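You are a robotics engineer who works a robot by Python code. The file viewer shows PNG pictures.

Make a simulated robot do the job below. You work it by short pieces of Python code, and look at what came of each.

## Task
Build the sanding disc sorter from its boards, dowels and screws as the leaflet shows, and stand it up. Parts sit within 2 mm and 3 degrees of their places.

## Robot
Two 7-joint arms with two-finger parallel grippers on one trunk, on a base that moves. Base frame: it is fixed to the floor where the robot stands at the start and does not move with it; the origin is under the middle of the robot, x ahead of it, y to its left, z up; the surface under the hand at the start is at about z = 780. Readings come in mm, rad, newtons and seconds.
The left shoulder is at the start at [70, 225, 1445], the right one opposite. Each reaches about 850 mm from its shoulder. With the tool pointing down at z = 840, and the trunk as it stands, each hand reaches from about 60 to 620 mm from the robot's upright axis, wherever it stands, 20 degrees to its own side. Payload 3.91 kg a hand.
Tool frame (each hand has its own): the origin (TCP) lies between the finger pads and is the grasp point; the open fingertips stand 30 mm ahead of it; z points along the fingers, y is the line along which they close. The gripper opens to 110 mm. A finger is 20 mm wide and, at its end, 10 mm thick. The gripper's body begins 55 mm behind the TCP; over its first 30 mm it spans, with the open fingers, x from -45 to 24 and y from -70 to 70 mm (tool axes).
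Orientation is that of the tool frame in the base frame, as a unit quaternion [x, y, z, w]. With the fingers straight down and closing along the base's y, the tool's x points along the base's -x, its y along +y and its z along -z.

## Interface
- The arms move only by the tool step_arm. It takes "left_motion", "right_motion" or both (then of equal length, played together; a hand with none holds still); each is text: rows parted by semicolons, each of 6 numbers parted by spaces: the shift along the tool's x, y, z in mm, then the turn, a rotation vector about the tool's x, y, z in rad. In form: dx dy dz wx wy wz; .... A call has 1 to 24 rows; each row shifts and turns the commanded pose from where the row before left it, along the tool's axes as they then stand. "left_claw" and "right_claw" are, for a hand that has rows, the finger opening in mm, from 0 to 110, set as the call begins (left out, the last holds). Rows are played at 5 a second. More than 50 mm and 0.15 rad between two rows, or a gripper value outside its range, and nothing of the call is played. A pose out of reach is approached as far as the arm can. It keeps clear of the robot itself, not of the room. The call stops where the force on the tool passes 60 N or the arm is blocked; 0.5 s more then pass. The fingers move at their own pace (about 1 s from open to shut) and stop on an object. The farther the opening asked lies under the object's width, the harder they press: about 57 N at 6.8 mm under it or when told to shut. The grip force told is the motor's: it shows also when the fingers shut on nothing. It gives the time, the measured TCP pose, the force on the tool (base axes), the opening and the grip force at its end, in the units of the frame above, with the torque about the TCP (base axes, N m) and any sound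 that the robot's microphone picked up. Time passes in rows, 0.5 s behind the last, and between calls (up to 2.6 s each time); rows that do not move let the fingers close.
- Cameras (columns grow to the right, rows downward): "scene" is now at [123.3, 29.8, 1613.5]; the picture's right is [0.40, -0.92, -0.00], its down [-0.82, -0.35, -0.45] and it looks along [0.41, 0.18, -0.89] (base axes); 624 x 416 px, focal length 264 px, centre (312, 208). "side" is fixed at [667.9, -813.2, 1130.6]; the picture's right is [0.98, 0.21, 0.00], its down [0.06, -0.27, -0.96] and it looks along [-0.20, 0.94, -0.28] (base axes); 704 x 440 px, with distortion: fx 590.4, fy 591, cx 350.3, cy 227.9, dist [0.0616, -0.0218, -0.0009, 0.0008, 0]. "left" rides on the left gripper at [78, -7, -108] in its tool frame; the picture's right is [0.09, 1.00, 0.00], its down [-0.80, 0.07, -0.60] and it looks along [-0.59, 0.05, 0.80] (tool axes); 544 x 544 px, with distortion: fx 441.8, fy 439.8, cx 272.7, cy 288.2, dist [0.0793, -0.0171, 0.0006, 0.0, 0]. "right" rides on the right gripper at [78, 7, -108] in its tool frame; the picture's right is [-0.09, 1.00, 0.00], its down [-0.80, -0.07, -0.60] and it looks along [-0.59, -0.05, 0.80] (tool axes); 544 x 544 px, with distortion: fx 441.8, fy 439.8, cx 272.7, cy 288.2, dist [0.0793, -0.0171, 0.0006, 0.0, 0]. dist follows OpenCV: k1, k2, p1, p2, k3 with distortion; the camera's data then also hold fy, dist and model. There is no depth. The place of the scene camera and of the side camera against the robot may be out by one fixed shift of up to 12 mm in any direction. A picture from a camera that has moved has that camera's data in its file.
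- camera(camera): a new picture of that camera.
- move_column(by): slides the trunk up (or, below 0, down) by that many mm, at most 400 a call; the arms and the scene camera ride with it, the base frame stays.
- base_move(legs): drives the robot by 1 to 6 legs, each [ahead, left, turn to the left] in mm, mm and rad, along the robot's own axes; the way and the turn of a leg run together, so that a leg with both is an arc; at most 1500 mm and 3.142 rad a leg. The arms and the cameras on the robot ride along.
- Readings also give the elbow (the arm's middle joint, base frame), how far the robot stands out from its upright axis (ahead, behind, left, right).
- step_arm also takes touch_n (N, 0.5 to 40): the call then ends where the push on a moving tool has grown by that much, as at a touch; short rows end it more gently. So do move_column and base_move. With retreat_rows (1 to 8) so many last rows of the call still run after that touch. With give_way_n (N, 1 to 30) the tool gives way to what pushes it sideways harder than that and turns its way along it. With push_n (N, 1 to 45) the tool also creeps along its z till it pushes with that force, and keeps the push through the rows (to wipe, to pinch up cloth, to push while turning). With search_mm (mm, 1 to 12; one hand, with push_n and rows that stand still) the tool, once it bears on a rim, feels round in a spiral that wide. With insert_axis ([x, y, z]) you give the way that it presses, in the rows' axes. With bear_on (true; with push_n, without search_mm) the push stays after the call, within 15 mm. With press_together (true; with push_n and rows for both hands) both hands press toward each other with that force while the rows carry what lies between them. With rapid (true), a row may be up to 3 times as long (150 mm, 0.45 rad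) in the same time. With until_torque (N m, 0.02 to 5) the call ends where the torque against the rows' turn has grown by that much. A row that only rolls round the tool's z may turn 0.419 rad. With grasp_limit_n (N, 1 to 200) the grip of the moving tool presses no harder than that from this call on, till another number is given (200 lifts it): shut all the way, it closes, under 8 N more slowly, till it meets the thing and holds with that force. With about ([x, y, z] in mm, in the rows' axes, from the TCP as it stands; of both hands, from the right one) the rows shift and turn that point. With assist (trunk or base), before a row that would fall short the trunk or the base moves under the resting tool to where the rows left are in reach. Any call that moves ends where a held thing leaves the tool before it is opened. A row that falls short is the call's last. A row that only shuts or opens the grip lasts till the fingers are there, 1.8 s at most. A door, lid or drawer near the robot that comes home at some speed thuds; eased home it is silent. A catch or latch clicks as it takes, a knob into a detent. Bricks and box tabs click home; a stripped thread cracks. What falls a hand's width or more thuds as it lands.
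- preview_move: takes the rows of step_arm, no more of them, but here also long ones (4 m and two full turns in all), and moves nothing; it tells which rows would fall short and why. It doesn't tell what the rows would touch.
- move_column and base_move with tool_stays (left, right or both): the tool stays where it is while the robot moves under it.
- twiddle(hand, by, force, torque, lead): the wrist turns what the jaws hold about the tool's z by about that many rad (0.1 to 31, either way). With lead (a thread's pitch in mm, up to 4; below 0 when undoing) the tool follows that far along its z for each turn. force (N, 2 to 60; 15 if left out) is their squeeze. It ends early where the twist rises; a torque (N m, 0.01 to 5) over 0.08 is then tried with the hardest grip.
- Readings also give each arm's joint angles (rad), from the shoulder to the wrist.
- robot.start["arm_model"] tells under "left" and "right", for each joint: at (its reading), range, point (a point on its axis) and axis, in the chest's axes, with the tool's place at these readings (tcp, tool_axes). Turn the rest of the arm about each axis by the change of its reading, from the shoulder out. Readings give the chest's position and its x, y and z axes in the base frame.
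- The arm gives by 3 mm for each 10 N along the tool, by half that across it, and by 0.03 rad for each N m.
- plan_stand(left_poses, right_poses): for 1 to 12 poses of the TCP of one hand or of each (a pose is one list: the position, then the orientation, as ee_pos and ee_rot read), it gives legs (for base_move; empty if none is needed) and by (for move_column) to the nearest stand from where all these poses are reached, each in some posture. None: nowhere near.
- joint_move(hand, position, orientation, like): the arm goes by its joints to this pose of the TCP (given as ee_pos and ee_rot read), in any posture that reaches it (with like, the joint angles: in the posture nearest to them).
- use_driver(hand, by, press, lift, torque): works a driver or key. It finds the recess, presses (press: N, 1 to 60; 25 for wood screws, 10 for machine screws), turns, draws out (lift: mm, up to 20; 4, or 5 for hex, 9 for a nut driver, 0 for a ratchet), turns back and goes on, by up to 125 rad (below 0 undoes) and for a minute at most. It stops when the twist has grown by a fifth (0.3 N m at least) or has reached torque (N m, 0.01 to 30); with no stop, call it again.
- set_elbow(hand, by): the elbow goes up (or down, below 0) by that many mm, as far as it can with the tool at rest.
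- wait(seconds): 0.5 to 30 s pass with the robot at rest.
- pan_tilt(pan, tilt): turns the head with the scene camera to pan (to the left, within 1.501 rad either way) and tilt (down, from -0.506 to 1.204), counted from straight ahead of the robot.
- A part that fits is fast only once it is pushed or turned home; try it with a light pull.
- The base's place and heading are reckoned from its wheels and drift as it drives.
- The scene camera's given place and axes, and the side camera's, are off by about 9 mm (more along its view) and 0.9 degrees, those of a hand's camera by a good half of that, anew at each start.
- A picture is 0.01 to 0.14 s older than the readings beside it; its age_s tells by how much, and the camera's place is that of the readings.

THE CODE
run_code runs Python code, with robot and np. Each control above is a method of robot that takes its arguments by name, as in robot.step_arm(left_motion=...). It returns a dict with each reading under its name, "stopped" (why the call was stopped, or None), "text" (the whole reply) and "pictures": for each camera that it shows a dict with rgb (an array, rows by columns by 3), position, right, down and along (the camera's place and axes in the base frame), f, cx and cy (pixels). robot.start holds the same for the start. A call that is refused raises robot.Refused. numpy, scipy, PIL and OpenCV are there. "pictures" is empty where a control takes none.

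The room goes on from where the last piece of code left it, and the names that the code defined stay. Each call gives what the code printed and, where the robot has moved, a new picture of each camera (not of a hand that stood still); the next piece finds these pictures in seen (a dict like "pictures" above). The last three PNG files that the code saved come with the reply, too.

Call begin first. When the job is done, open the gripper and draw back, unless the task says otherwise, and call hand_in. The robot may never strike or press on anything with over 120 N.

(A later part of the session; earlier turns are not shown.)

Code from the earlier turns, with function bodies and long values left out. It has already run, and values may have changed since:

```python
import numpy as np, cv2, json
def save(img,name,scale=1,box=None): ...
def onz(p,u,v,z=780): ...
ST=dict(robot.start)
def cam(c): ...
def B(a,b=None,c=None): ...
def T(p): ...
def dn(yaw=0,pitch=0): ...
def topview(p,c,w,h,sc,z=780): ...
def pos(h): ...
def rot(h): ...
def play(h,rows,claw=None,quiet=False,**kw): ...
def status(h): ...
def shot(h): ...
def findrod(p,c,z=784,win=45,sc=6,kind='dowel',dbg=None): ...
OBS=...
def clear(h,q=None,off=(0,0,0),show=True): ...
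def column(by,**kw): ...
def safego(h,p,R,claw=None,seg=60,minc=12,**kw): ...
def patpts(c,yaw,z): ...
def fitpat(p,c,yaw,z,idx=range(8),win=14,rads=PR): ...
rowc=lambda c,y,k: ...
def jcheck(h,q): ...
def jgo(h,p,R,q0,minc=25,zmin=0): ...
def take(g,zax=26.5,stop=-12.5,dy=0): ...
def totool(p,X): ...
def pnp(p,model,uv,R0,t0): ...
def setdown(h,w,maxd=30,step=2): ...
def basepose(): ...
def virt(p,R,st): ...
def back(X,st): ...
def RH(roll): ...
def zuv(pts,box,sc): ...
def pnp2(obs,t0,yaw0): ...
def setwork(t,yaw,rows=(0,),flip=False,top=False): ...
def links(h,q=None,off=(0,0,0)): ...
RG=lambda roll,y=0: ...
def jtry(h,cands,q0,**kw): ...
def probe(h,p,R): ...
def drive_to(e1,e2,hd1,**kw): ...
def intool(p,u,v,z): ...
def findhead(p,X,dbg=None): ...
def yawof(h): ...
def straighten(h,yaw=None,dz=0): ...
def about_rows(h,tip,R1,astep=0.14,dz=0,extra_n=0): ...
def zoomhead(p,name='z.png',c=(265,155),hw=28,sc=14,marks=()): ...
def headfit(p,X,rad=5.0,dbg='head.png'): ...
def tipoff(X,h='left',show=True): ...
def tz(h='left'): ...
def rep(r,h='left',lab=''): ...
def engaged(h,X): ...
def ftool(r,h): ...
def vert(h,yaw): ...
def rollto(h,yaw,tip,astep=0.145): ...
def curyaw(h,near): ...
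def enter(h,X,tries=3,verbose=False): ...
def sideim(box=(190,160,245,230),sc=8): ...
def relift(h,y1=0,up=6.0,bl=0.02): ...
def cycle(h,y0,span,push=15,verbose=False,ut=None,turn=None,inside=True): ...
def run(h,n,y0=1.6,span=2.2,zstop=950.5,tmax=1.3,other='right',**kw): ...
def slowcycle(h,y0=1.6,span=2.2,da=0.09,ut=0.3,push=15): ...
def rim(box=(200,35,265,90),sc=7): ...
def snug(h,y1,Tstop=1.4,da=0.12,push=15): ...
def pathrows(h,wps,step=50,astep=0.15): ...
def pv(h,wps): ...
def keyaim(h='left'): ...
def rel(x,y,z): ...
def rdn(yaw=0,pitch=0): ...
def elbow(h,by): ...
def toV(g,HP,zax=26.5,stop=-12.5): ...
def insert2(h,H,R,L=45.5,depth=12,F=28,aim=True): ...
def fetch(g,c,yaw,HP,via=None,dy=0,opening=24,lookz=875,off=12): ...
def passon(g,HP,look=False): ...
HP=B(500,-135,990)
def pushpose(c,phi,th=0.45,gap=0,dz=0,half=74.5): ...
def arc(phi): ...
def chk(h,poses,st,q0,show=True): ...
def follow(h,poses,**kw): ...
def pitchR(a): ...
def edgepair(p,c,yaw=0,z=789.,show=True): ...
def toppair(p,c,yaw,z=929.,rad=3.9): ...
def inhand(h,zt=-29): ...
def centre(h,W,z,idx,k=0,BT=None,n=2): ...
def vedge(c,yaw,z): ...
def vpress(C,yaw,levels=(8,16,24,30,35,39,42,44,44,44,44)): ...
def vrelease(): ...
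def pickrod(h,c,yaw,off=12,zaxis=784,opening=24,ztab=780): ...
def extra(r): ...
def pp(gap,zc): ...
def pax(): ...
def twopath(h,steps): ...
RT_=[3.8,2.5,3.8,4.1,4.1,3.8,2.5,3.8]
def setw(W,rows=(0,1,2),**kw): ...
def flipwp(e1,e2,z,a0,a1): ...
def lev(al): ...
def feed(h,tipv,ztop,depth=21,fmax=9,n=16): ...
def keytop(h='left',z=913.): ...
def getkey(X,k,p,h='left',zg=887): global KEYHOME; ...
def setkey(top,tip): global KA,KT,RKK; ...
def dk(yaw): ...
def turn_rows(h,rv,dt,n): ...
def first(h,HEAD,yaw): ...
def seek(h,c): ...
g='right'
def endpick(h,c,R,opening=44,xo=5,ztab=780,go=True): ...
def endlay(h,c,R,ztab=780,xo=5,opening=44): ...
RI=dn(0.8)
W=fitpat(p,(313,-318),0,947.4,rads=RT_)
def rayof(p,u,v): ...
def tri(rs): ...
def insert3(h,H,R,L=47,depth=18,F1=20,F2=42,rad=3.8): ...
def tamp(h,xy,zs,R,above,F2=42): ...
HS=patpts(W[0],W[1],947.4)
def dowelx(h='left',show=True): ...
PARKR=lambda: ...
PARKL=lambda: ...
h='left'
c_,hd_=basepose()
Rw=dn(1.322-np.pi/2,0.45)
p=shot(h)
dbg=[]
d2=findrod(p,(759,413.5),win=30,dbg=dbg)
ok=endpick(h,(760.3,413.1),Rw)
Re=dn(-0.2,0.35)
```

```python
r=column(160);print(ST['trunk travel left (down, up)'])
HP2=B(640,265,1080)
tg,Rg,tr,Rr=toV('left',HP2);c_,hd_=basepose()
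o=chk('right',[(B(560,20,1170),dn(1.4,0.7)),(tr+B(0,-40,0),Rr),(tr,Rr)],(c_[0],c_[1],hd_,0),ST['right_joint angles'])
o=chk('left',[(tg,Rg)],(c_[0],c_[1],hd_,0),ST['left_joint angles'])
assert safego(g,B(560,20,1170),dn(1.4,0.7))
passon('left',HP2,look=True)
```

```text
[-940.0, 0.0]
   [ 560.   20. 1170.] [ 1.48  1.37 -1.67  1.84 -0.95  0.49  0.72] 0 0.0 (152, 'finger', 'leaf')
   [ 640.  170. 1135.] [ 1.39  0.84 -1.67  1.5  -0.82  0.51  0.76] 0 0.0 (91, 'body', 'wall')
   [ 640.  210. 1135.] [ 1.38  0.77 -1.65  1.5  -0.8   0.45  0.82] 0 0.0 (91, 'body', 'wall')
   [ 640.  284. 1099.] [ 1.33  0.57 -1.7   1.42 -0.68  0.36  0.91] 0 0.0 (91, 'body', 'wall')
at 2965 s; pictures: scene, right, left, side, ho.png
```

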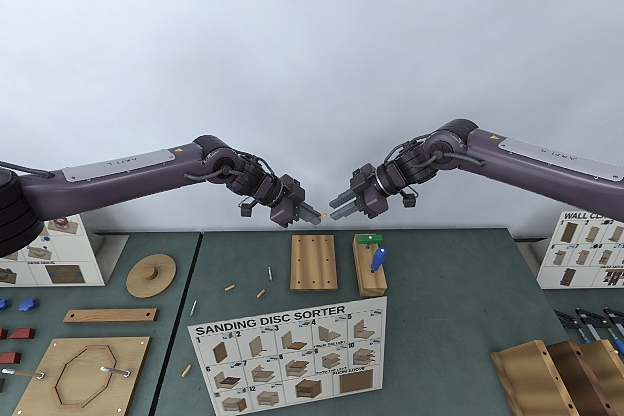

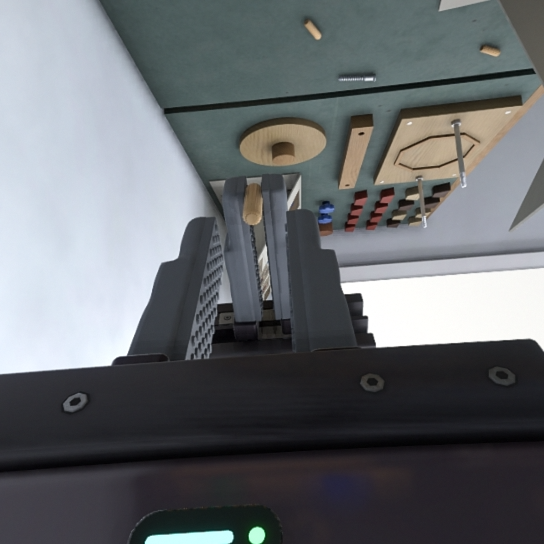

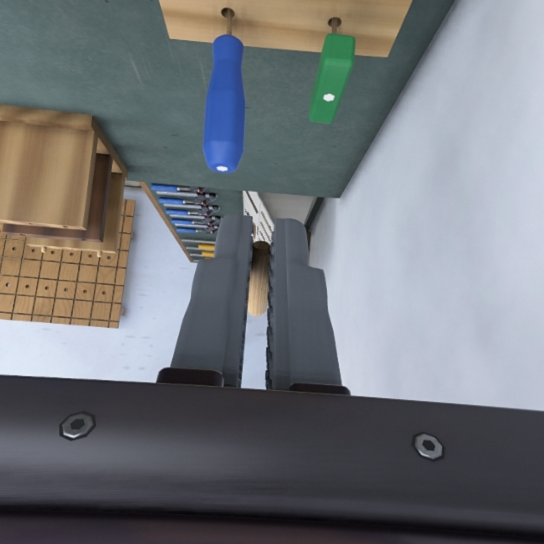

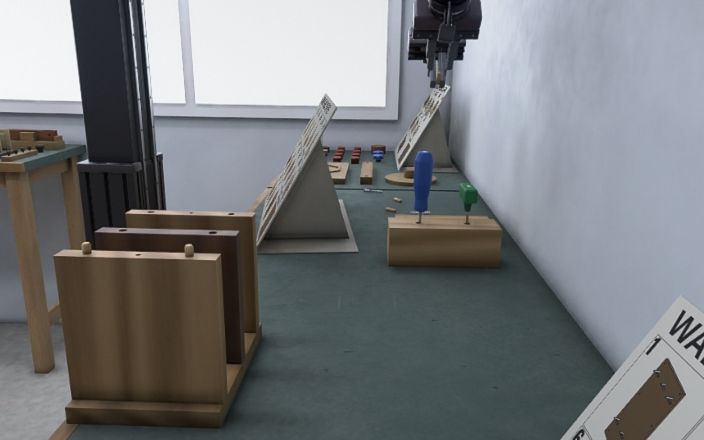

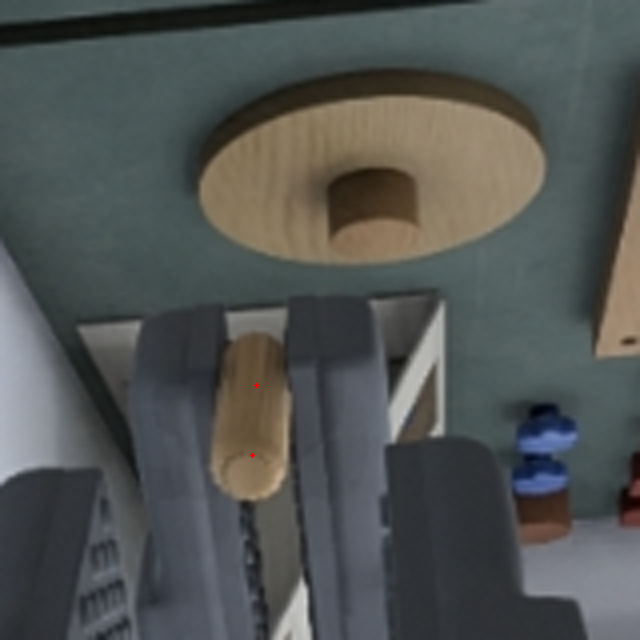

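```python
assert take('left',zax=26.5,stop=-15.5)
assert safego(g,B(560,20,1170),dn(1.4,0.7))
assert safego(g,*PARKR())
assert safego(h,B(600,420,1100),dn(-0.9,0.1))
r=column(-70)
fetch(h,(561.5,438.3),-0.734,HP,via=B(575,430,980),off=13.0)
print(dowelx());status(h)
```

```text
recv gap 5.7 56.5 [ 1.89 -0.21  0.1 ] [-1.58  0.87  0.7 ]
recv gap 5.7
{'c': array([562.37, 438.59]), 'ang': np.float64(-0.7339525745330198), 'L': np.float64(31.663521034233895), 'W': np.float64(8.336260713375541)}
left clear [(63, 'finger', 'table'), (63, 'finger', 'table'), (77, 'cam', 'leaf')]
touch True [553.22 448.73 810.6 ] [ 0.02 -0.51 -0.3 ]
gap 6.0 57.4 [ 0.   -0.61 -0.9 ]
gap 6.0
(np.float64(-29.75), np.float64(3.75))
left T [553.53 448.46 875.72] q [1.237, 0.578, -1.894, 1.494, -1.044, -0.246, 1.74] elb [ 423.  665. 1282.] F [-0.7  1.2 -1.2] M [0.02 0.04 0.  ] gap 6.0 56.9
at 2991 s; pictures: scene, right, left, side, rod.png, z.png
```

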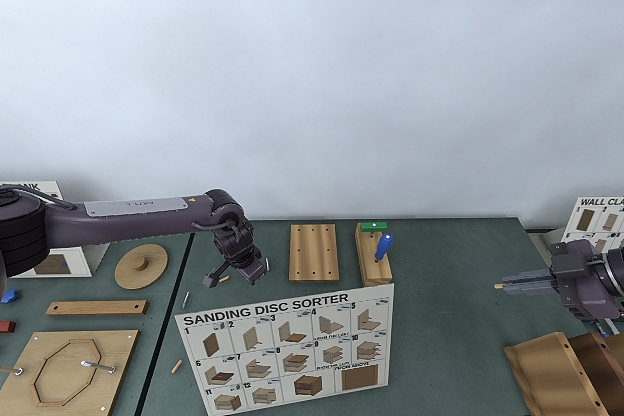

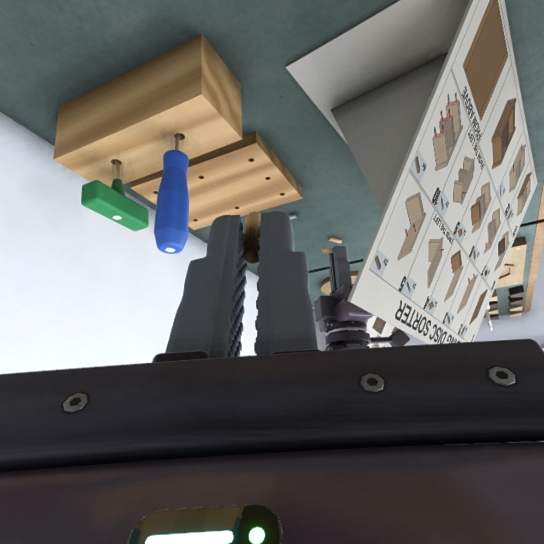

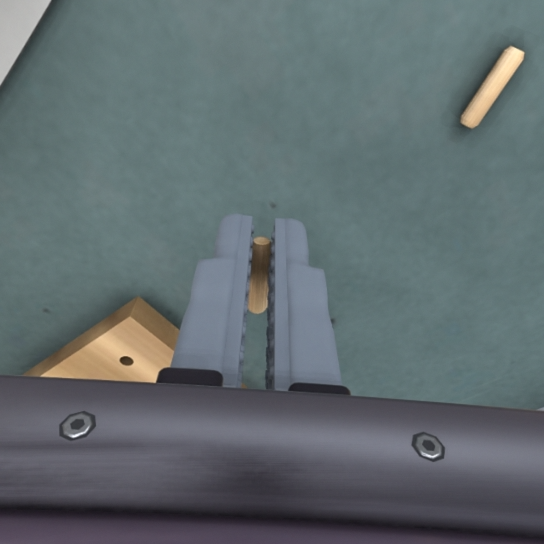

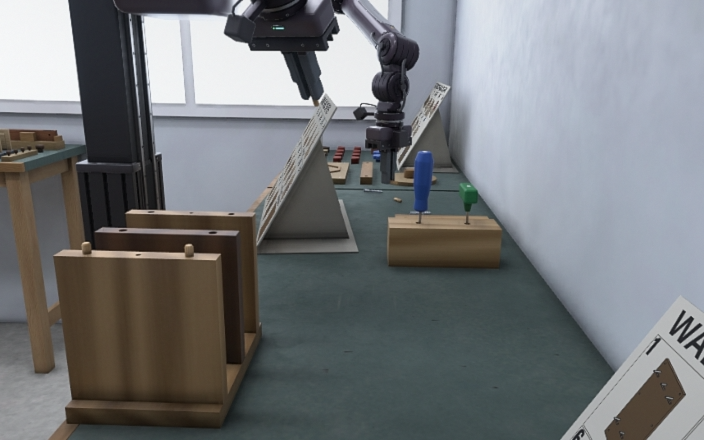

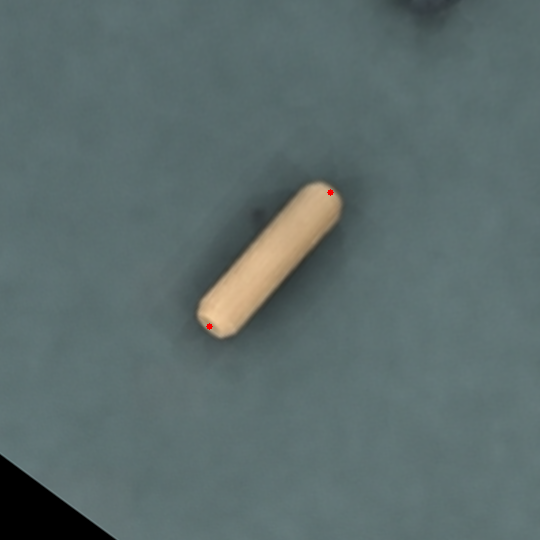

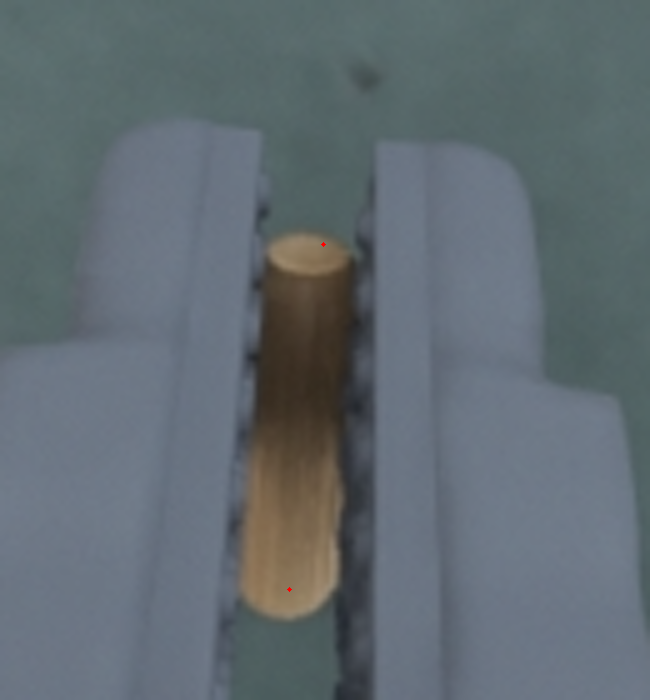

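```python
def goback(stand=(-45,-110,0)):
    t=ST['trunk travel left (down, up)'][1]
    if t>3: column(t)
    assert safego('left',np.r_[pos('left')[:2]+B(25,0,0)[:2],1150],rot('left'))
    assert safego('left',*PARKL())
    c,hd=basepose()
    r=drive_to(stand[0],c[1],0);r=drive_to(*stand);clear('left');clear('right')
def refit(show=True):
    global W,HS
    p=shot('right');w=fitpat(p,W[0],W[1],947.4,rads=RT_,win=22)
    if show: save(topview(p,W[0],260,220,3,947.4),'tv.png')
    if w is not None:
        W=w;HS=patpts(W[0],W[1],947.4);setwork(np.r_[rowc(W[0],W[1],1),780],W[1],rows=(0,1,2))
    return w
goback()
assert safego(g,B(345,-290,1085),RI)
refit()
```

```text
base [-46.35 287.82] hd -0.003 []
base [-38.95 -98.74] hd -0.002 []
left clear [(140, 'finger', 'leaf'), (148, 'finger', 'leaf'), (190, 'body', 'leaf')]
right clear [(204, 'finger', 'work'), (206, 'finger', 'work'), (270, 'body', 'work')]
pattern n=4 [ 310.34 -319.72] yaw -0.0035 res 0.07 scale 1.0000
at 3008 s; pictures: scene, right, left, side, tv.png
```

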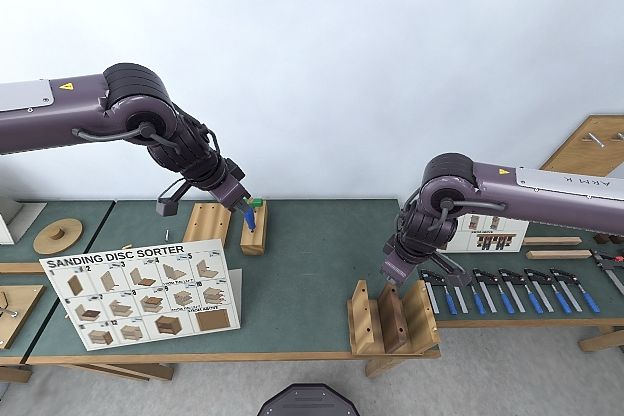

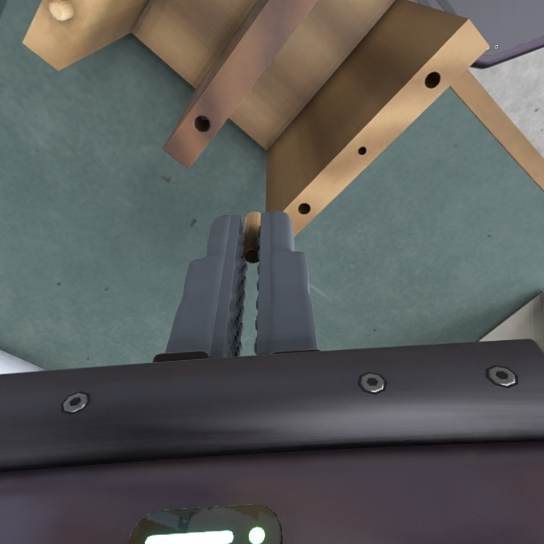

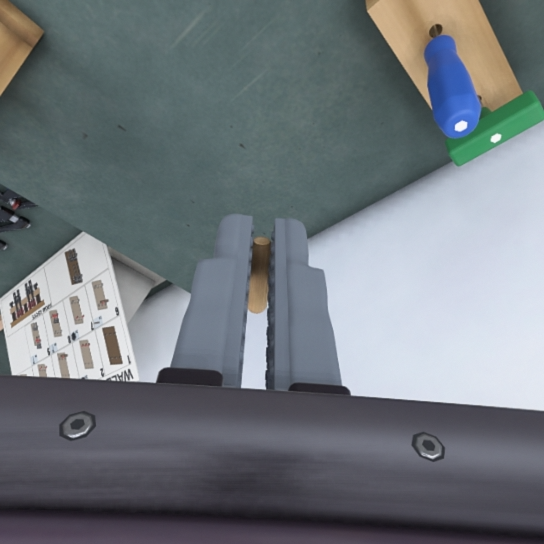

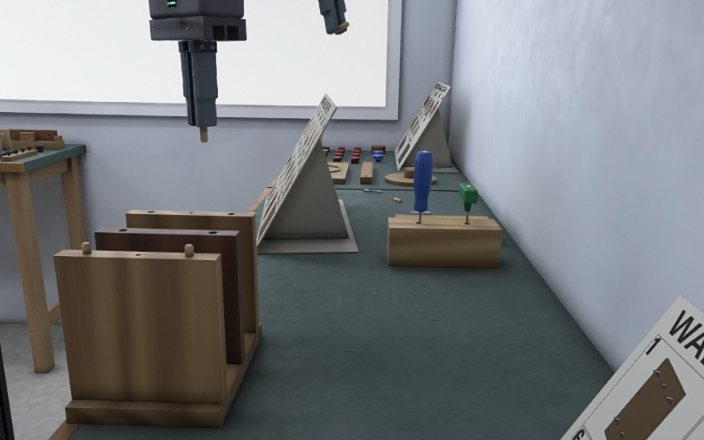

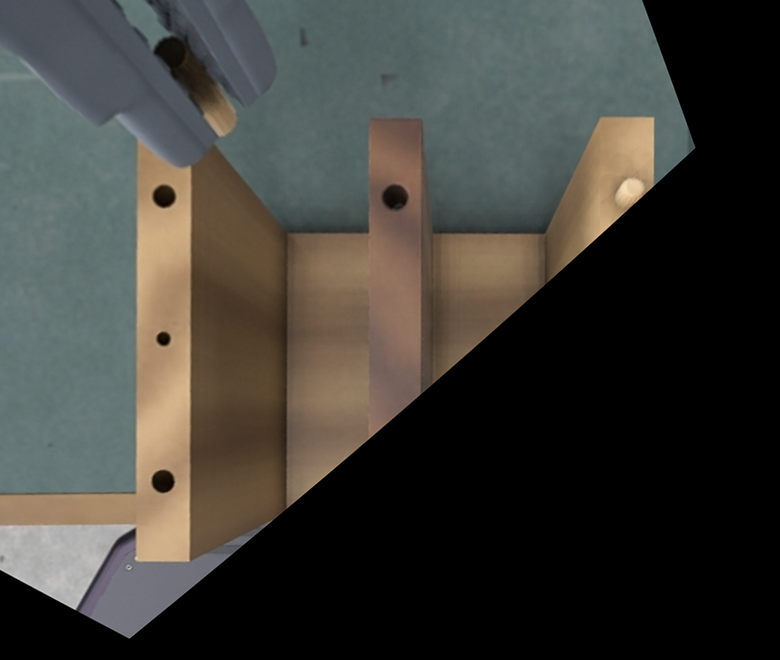

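```python
assert safego(g,HS[3]+[0,0,90],RI)
ok=insert3(g,HS[3],RI,L=46,rad=4.1);print(ok)
assert safego(g,B(420,-300,1080),dn(1.2,0.5),claw=24)
assert safego('left',B(490,-60,1120),dn(-1.3,0.6))
passon('left',HP,look=True);print(dowelx())
```

```text
hole [ 359.01 -319.33  947.4 ] r 4.19 shift [1.64 0.24]
touch depth 2.3
12 N depth 5.5 [-4.19 -0.82 10.9 ]
20 N depth 14.5 [-3.02  0.1  10.9 ]
proud: at touch 18.9, under load 11.1, 10.2, unloaded 10.9 [-4.36 -2.42 39.2 ]
True
(np.float64(-29.75), np.float64(3.25))
at 3047 s; pictures: scene, right, left, side, ho.png, z.png
```

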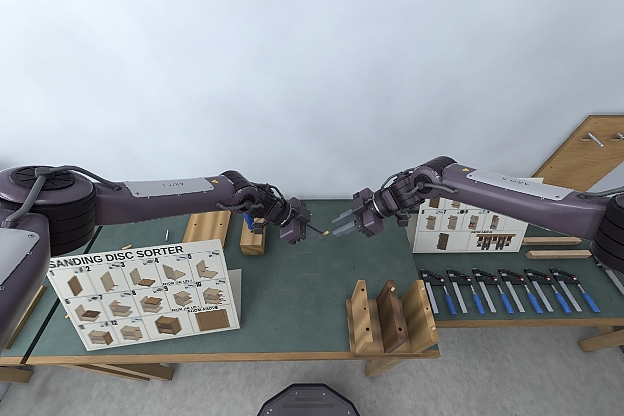

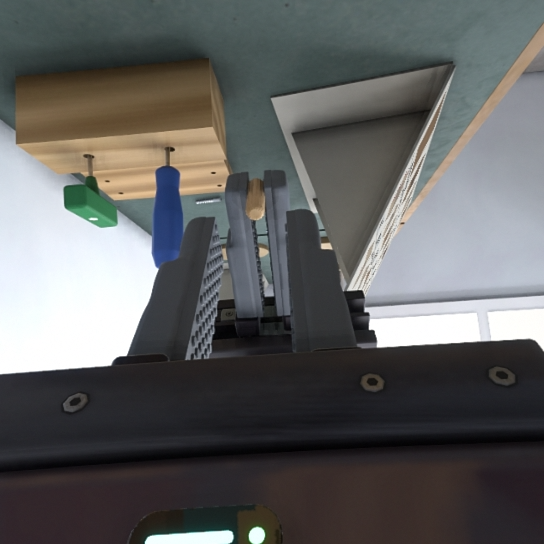

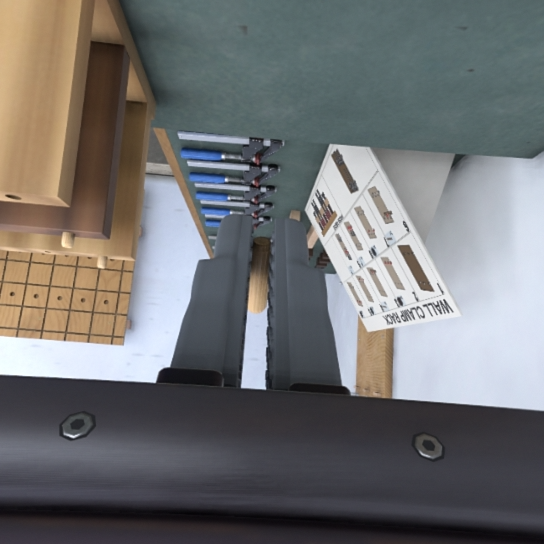

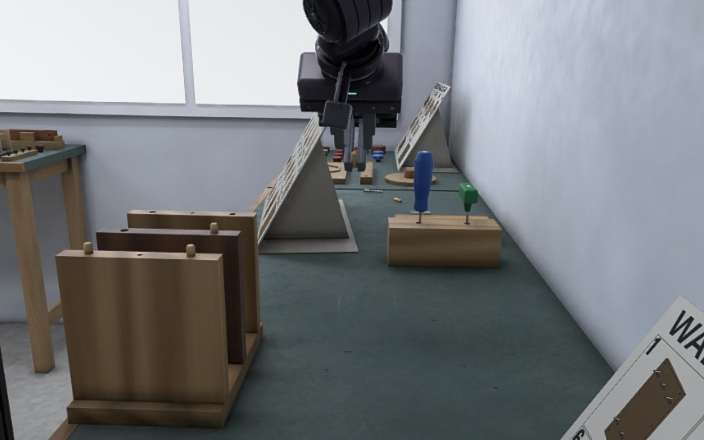

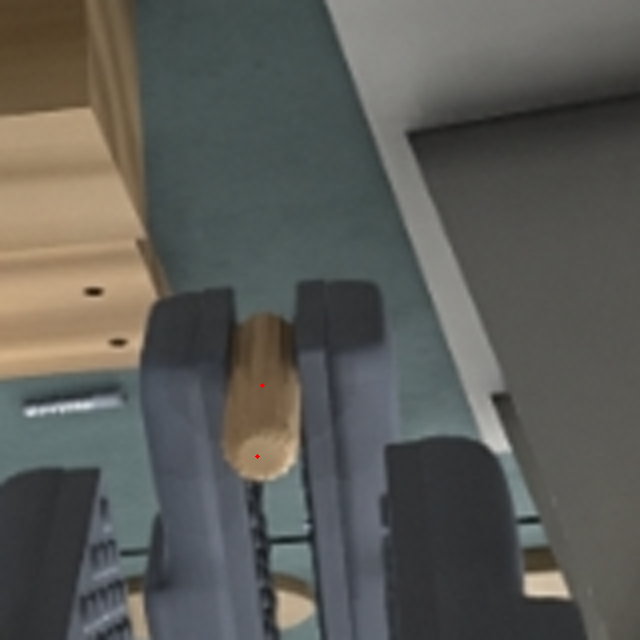

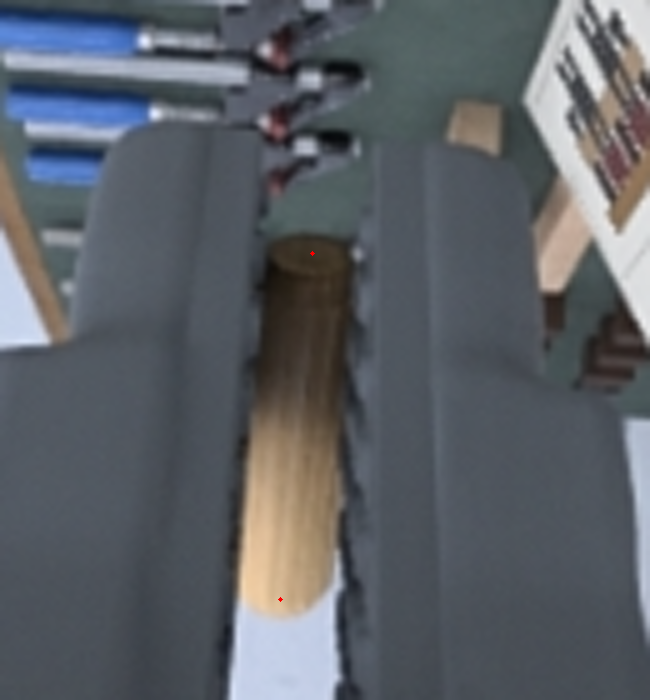

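```python
assert take('left',zax=26.5,stop=-13.5)
assert safego(g,B(430,-300,1075),RI)
assert safego(g,HS[4]+[0,0,90],RI)
ok=insert3(g,HS[4],RI,L=46.5,rad=4.1);print(ok)
```

```text
recv gap 5.9 56.8 [0.05 0.3  0.  ] [-0.03  0.41 -0.4 ]
recv gap 5.9
hole [ 264.2  -318.48  947.4 ] r 4.13 shift [1.21 1.59]
touch depth 3.1
12 N depth 8.0 [-1.36 -2.1   8.3 ]
20 N depth 14.1 [-1.41 -0.58  7.9 ]
proud: at touch 20.8, under load 12.3, 9.9, unloaded 10.8 [-5.11 -1.48 37.6 ]
True
at 3085 s; pictures: scene, right, left, side
```

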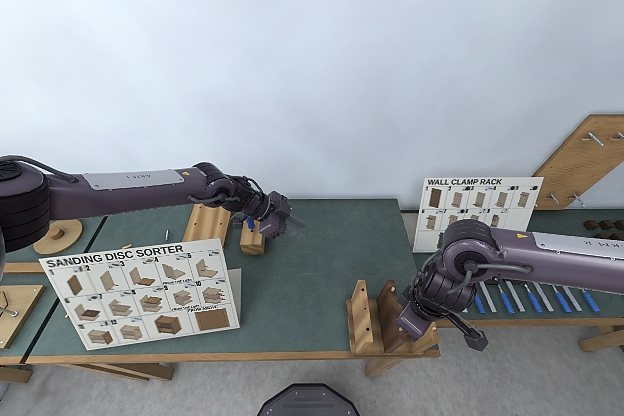

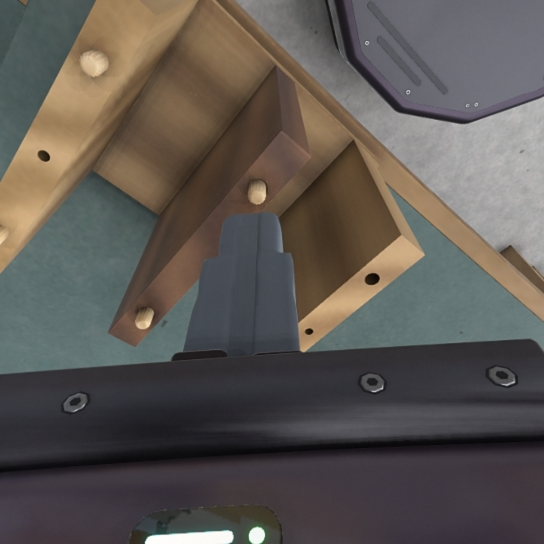

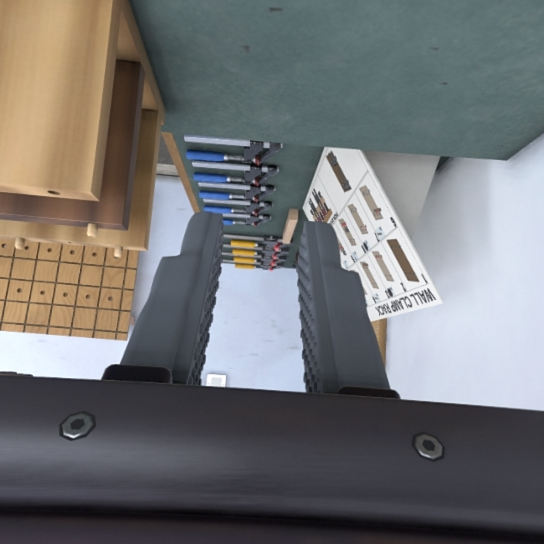

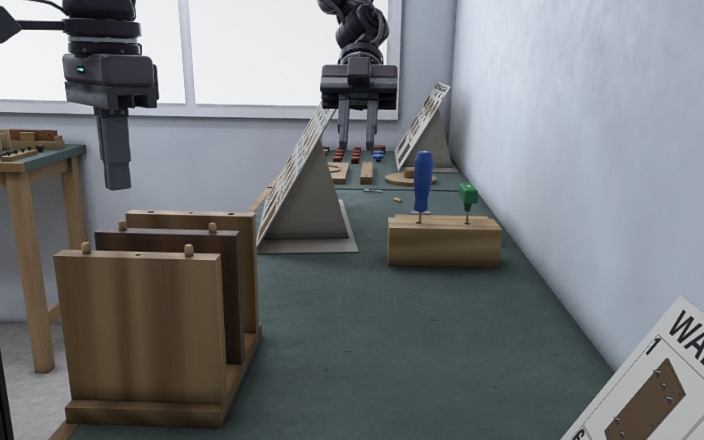

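```python
def goleft(stand=(105,290,0)):
    assert safego('right',np.r_[pos('right')[:2],max(pos('right')[2],1080)],rot('right'))
    assert safego('right',*PARKR())
    assert safego('left',B(500,-60,1120),dn(-1.2,0.5))
    assert safego('left',*PARKL())
    c,hd=basepose()
    r=drive_to(c[0],stand[1],0);r=drive_to(*stand);clear('left');clear('right')
play(g,[[0]*6],claw=24)
goleft((90,330,0))
assert safego(h,B(480,650,1170),dn(-np.pi/2,-0.15),claw=100);status(h)
p=shot(h);save(topview(p,(470,600),400,440,2.0,784),'tv.png')
```

```text
base [-47.46 323.79] hd 0.0 []
base [ 90.14 334.94] hd 0.001 []
left clear [(160, 'body', 'wall'), (189, 'finger', 'wall'), (192, 'neck', 'wall')]
right clear [(188, 'finger', 'leaf'), (194, 'finger', 'leaf'), (251, 'body', 'leaf')]
left T [ 479.61  650.26 1170.17] q [2.115, 1.115, -2.234, 2.133, -1.424, 0.014, 0.948] elb [ 288.  819. 1506.] F [0.  0.  0.8] M [0.04 0.01 0.02] gap 99.7 0.1
at 3107 s; pictures: scene, right, left, side, tv.png
```

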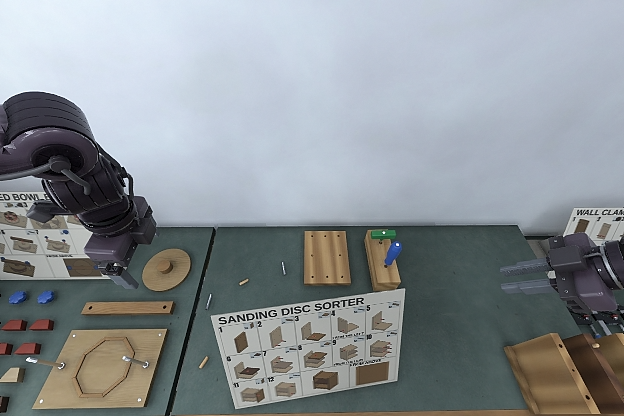

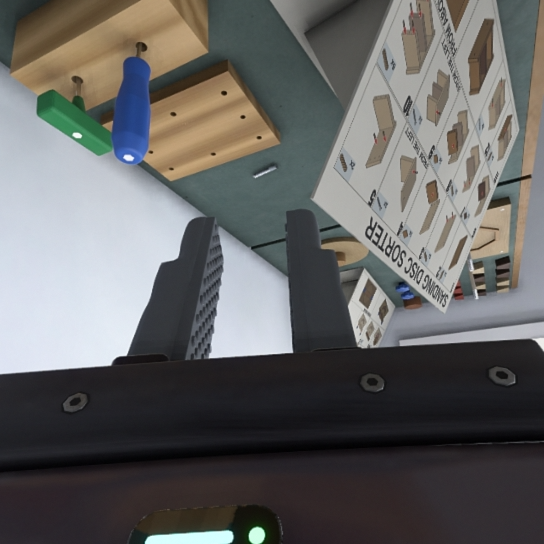

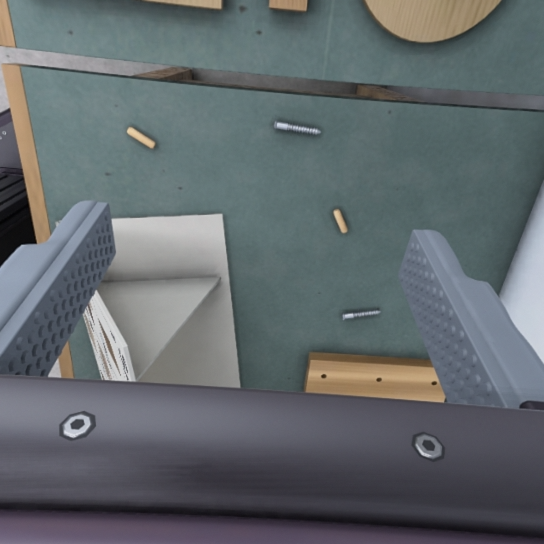

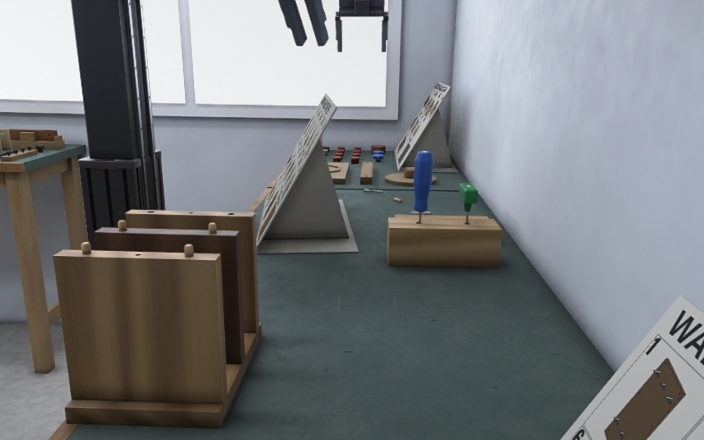

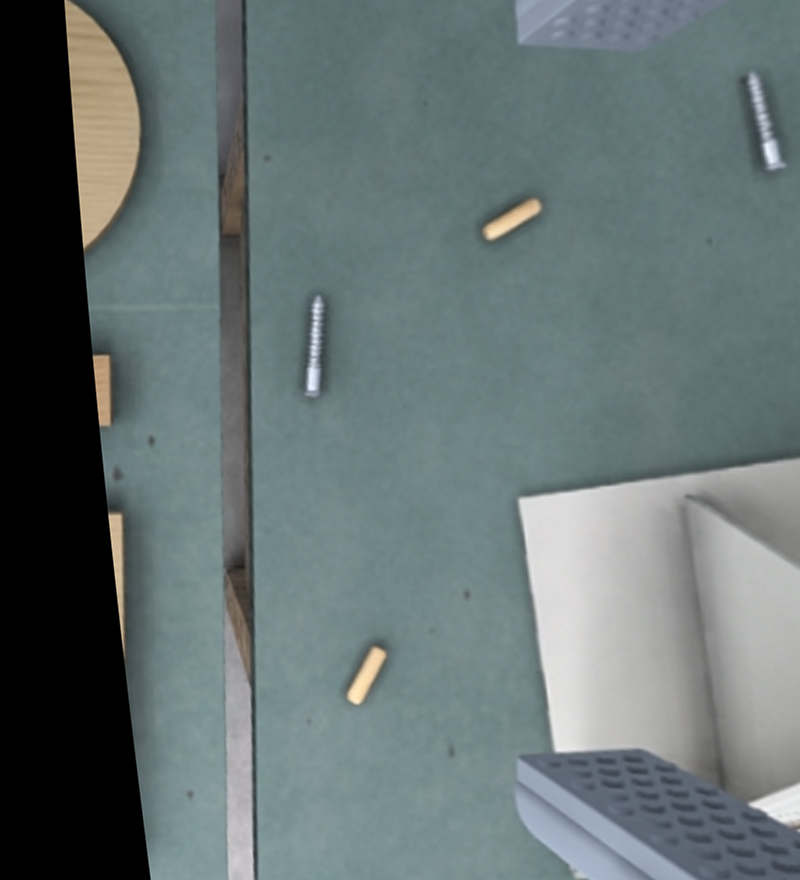

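```python
assert safego(h,B(600,540,1130),dn(-1.05),claw=60)
r=column(-70)
fetch(h,(580,544),-1.05,HP,via=B(590,535,980),off=12.5)
print(dowelx())
r=column(70)
assert safego(h,B(600,520,1080),dn(-1.2))
HP2=B(630,310,1080)
assert safego(g,B(550,60,1170),dn(1.4,0.7))
passon('left',HP2,look=True)
```

```text
{'c': array([579.58, 543.29]), 'ang': np.float64(-1.030422099369535), 'L': np.float64(31.698653827317052), 'W': np.float64(8.318153694812207)}
left clear [(64, 'finger', 'table'), (64, 'finger', 'table'), (115, 'wrist', 'leaf')]
touch True [573.72 553.58 810.4 ] [0.2  1.18 0.6 ]
gap 6.2 56.7 [0.94 0.76 1.3 ]
gap 6.2
(np.float64(-27.75), np.float64(5.25))
at 3143 s; pictures: scene, right, left, side, rod.png, z.png, ho.png
```

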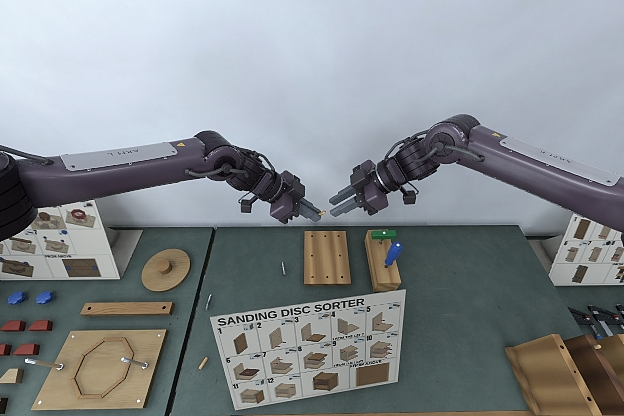

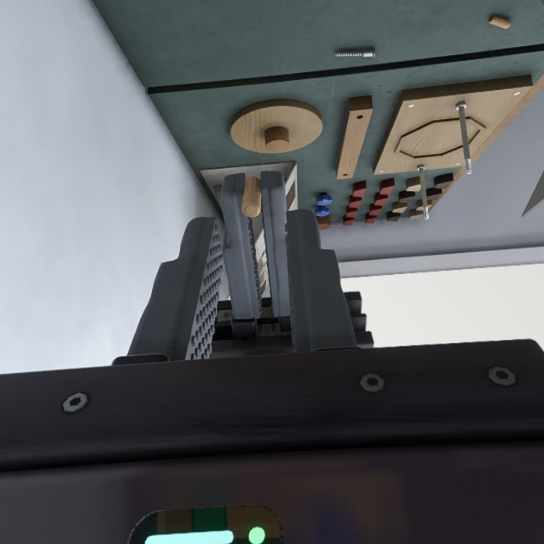

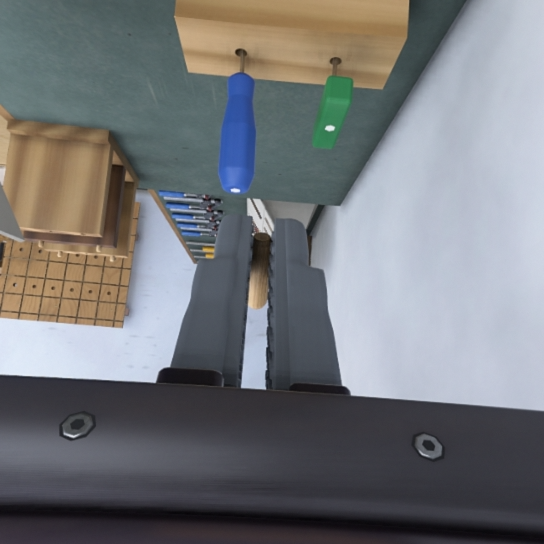

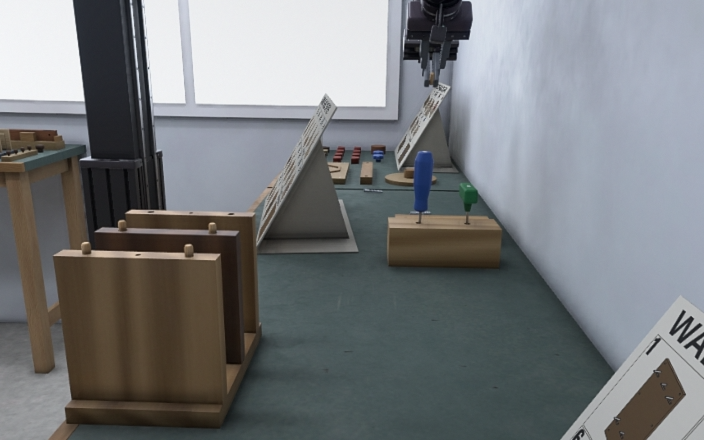

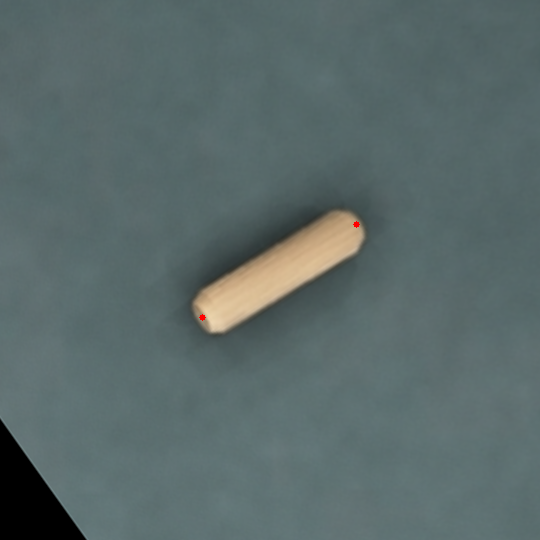

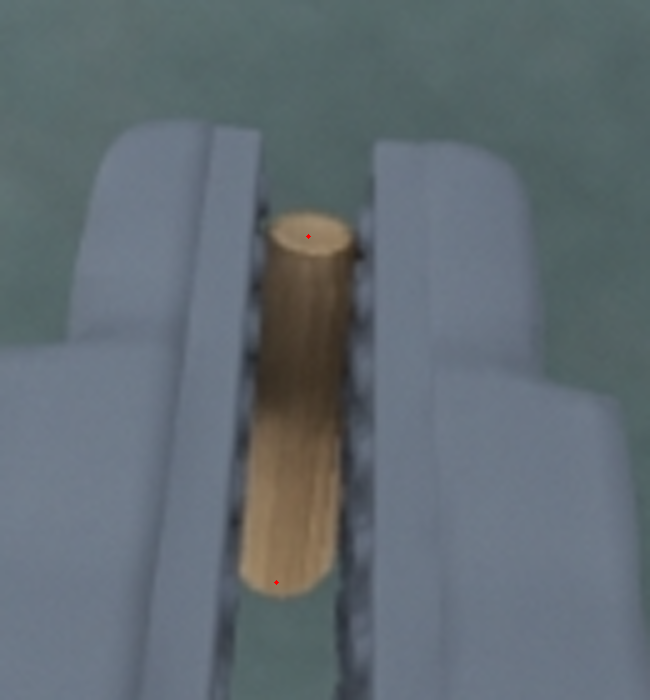

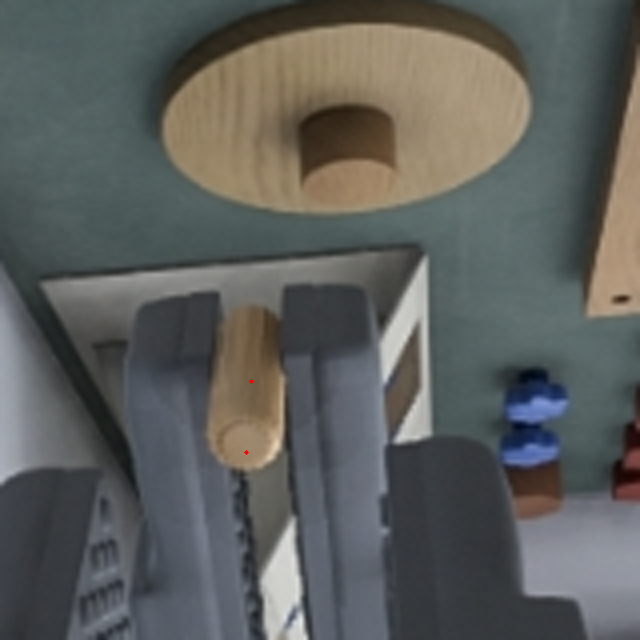

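```python
pr=shot('right');ps=cam('scene')
def rayc(p,u,v):
    a=onz(p,u,v,700);o=np.array(p['position']);d=a-o;return o,d/np.linalg.norm(d)
for nm,a,b in [('top',(469,172),(125,358)),('base',(461,106),(147,364))]:
    X,e=tri([rayc(pr,*a),rayc(ps,*b)]);print(nm,T(X).round(),np.round(e,1))
assert take('left',zax=26.8,stop=-12.5)
assert safego(g,B(550,60,1170),dn(1.4,0.7))
assert safego(g,*PARKR())
Rc=dn(-2.06,0.35);c_,hd_=basepose()
o=chk(h,[(B(560,560,1130),dn(-1.8,0.4)),(B(380,660,1100),Rc),(B(370,650,950),Rc),(B(360,635,855),Rc),(B(354,621,812),Rc)],(c_[0],c_[1],hd_,0),ST['left_joint angles'])
```

```text
top [342. 776. 904.] [4.3 4.3]
base [343. 775. 799.] [5. 5.]
recv gap 6.0 56.9 [ 1.66  0.84 -0.6 ] [-1.12 -1.23 -0.1 ]
recv gap 6.0
   [ 560.  560. 1130.] [ 1.78  0.98 -2.06  1.71 -1.05  0.43  0.53] 0 0.0 (133, 'finger', 'leaf')
   [ 380.  660. 1100.] [ 1.76  1.59 -2.07  2.12 -1.29  0.18  0.02] 0 0.0 (82, 'finger', 'leaf')
   [370. 650. 950.] [ 1.36  1.3  -2.22  1.85 -0.77  0.09 -0.04] 0 0.0 (52, 'body', 'leaf')
   [360. 635. 855.] [ 1.09  1.06 -2.22  1.6  -0.51  0.1  -0.01] 0 0.0 (55, 'body', 'leaf')
   [354. 621. 812.] [ 0.97  0.93 -2.21  1.46 -0.42  0.11  0.01] 0 0.0 (51, 'body', 'leaf')
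at 3159 s; pictures: scene, right, left, side
```

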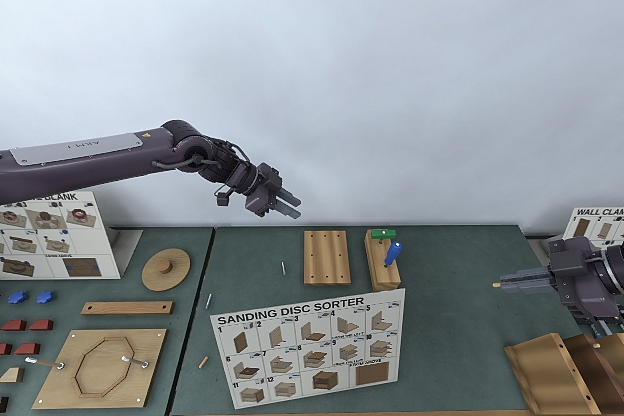

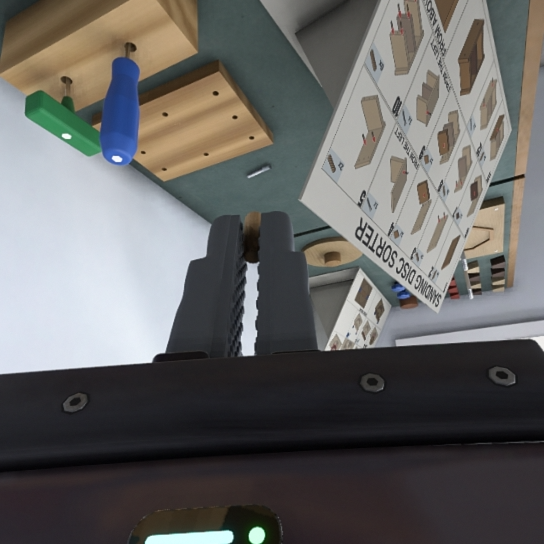

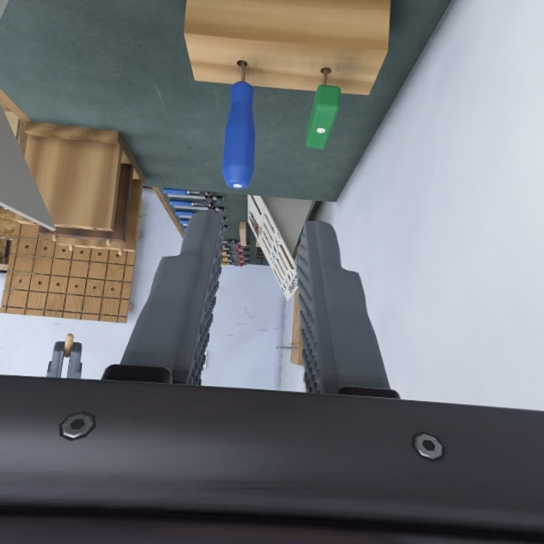

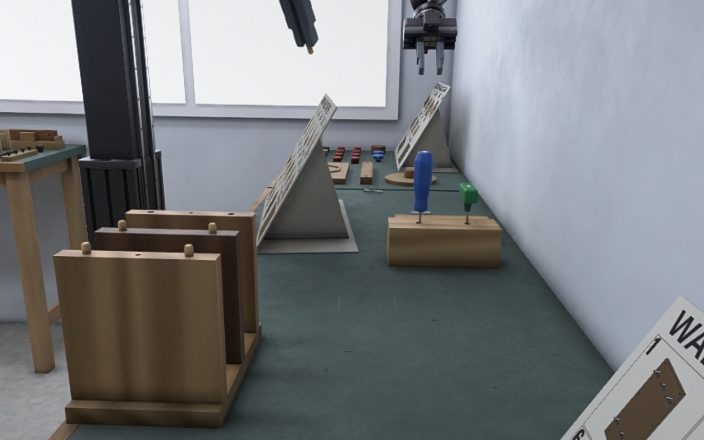

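```python
OBS['bolt']=np.array([[342,776,z] for z in range(800,910,10)],float)
for p_,R_ in [(B(560,560,1130),dn(-1.8,0.4)),(B(450,660,1110),Rc),(B(375,650,960),Rc)]:
    assert safego(h,p_,R_,claw=44)
t=endpick(h,(352,617),Rc,go=False);status(h);clear(h)
p=shot(h);dbg=[];d2=findrod(p,(352,617),win=30,dbg=dbg);print(d2,T(pos(h)-p['tp']));save(dbg[0],'rod.png')
```

```text
left T [361.07 634.03 853.99] q [1.059, 1.072, -2.166, 1.599, -0.529, 0.096, -0.033] elb [ 291.  813. 1348.] F [ 0.5 -0.4  0.2] M [-0.03  0.    0.  ] gap 44.2 0.0
left clear [(43, 'finger', 'table'), (44, 'finger', 'table'), (54, 'body', 'leaf')]
Traceback (most recent call last):
  File "code266", line 5, in <module>
    p=shot(h);dbg=[];d2=findrod(p,(352,617),win=30,dbg=dbg);print(d2,T(pos(h)-p['tp']));save(dbg[0],'rod.png')
  File "code25", line 35, in shot
    a,Rt=toolpose(p,h);q=corrected(denoise(p,h),XC[h]);q['tp']=a;q['tR']=Rt;return q
         ~~~~~~~~^^^^^
  File "code25", line 7, in toolpose
    R=Rc(p);U,_,Vt=np.linalg.svd(R);Rt=(U@Vt)@CT[h][1].T
TypeError: 'numpy.ndarray' object is not callable
at 3172 s; pictures: scene, left, side
```

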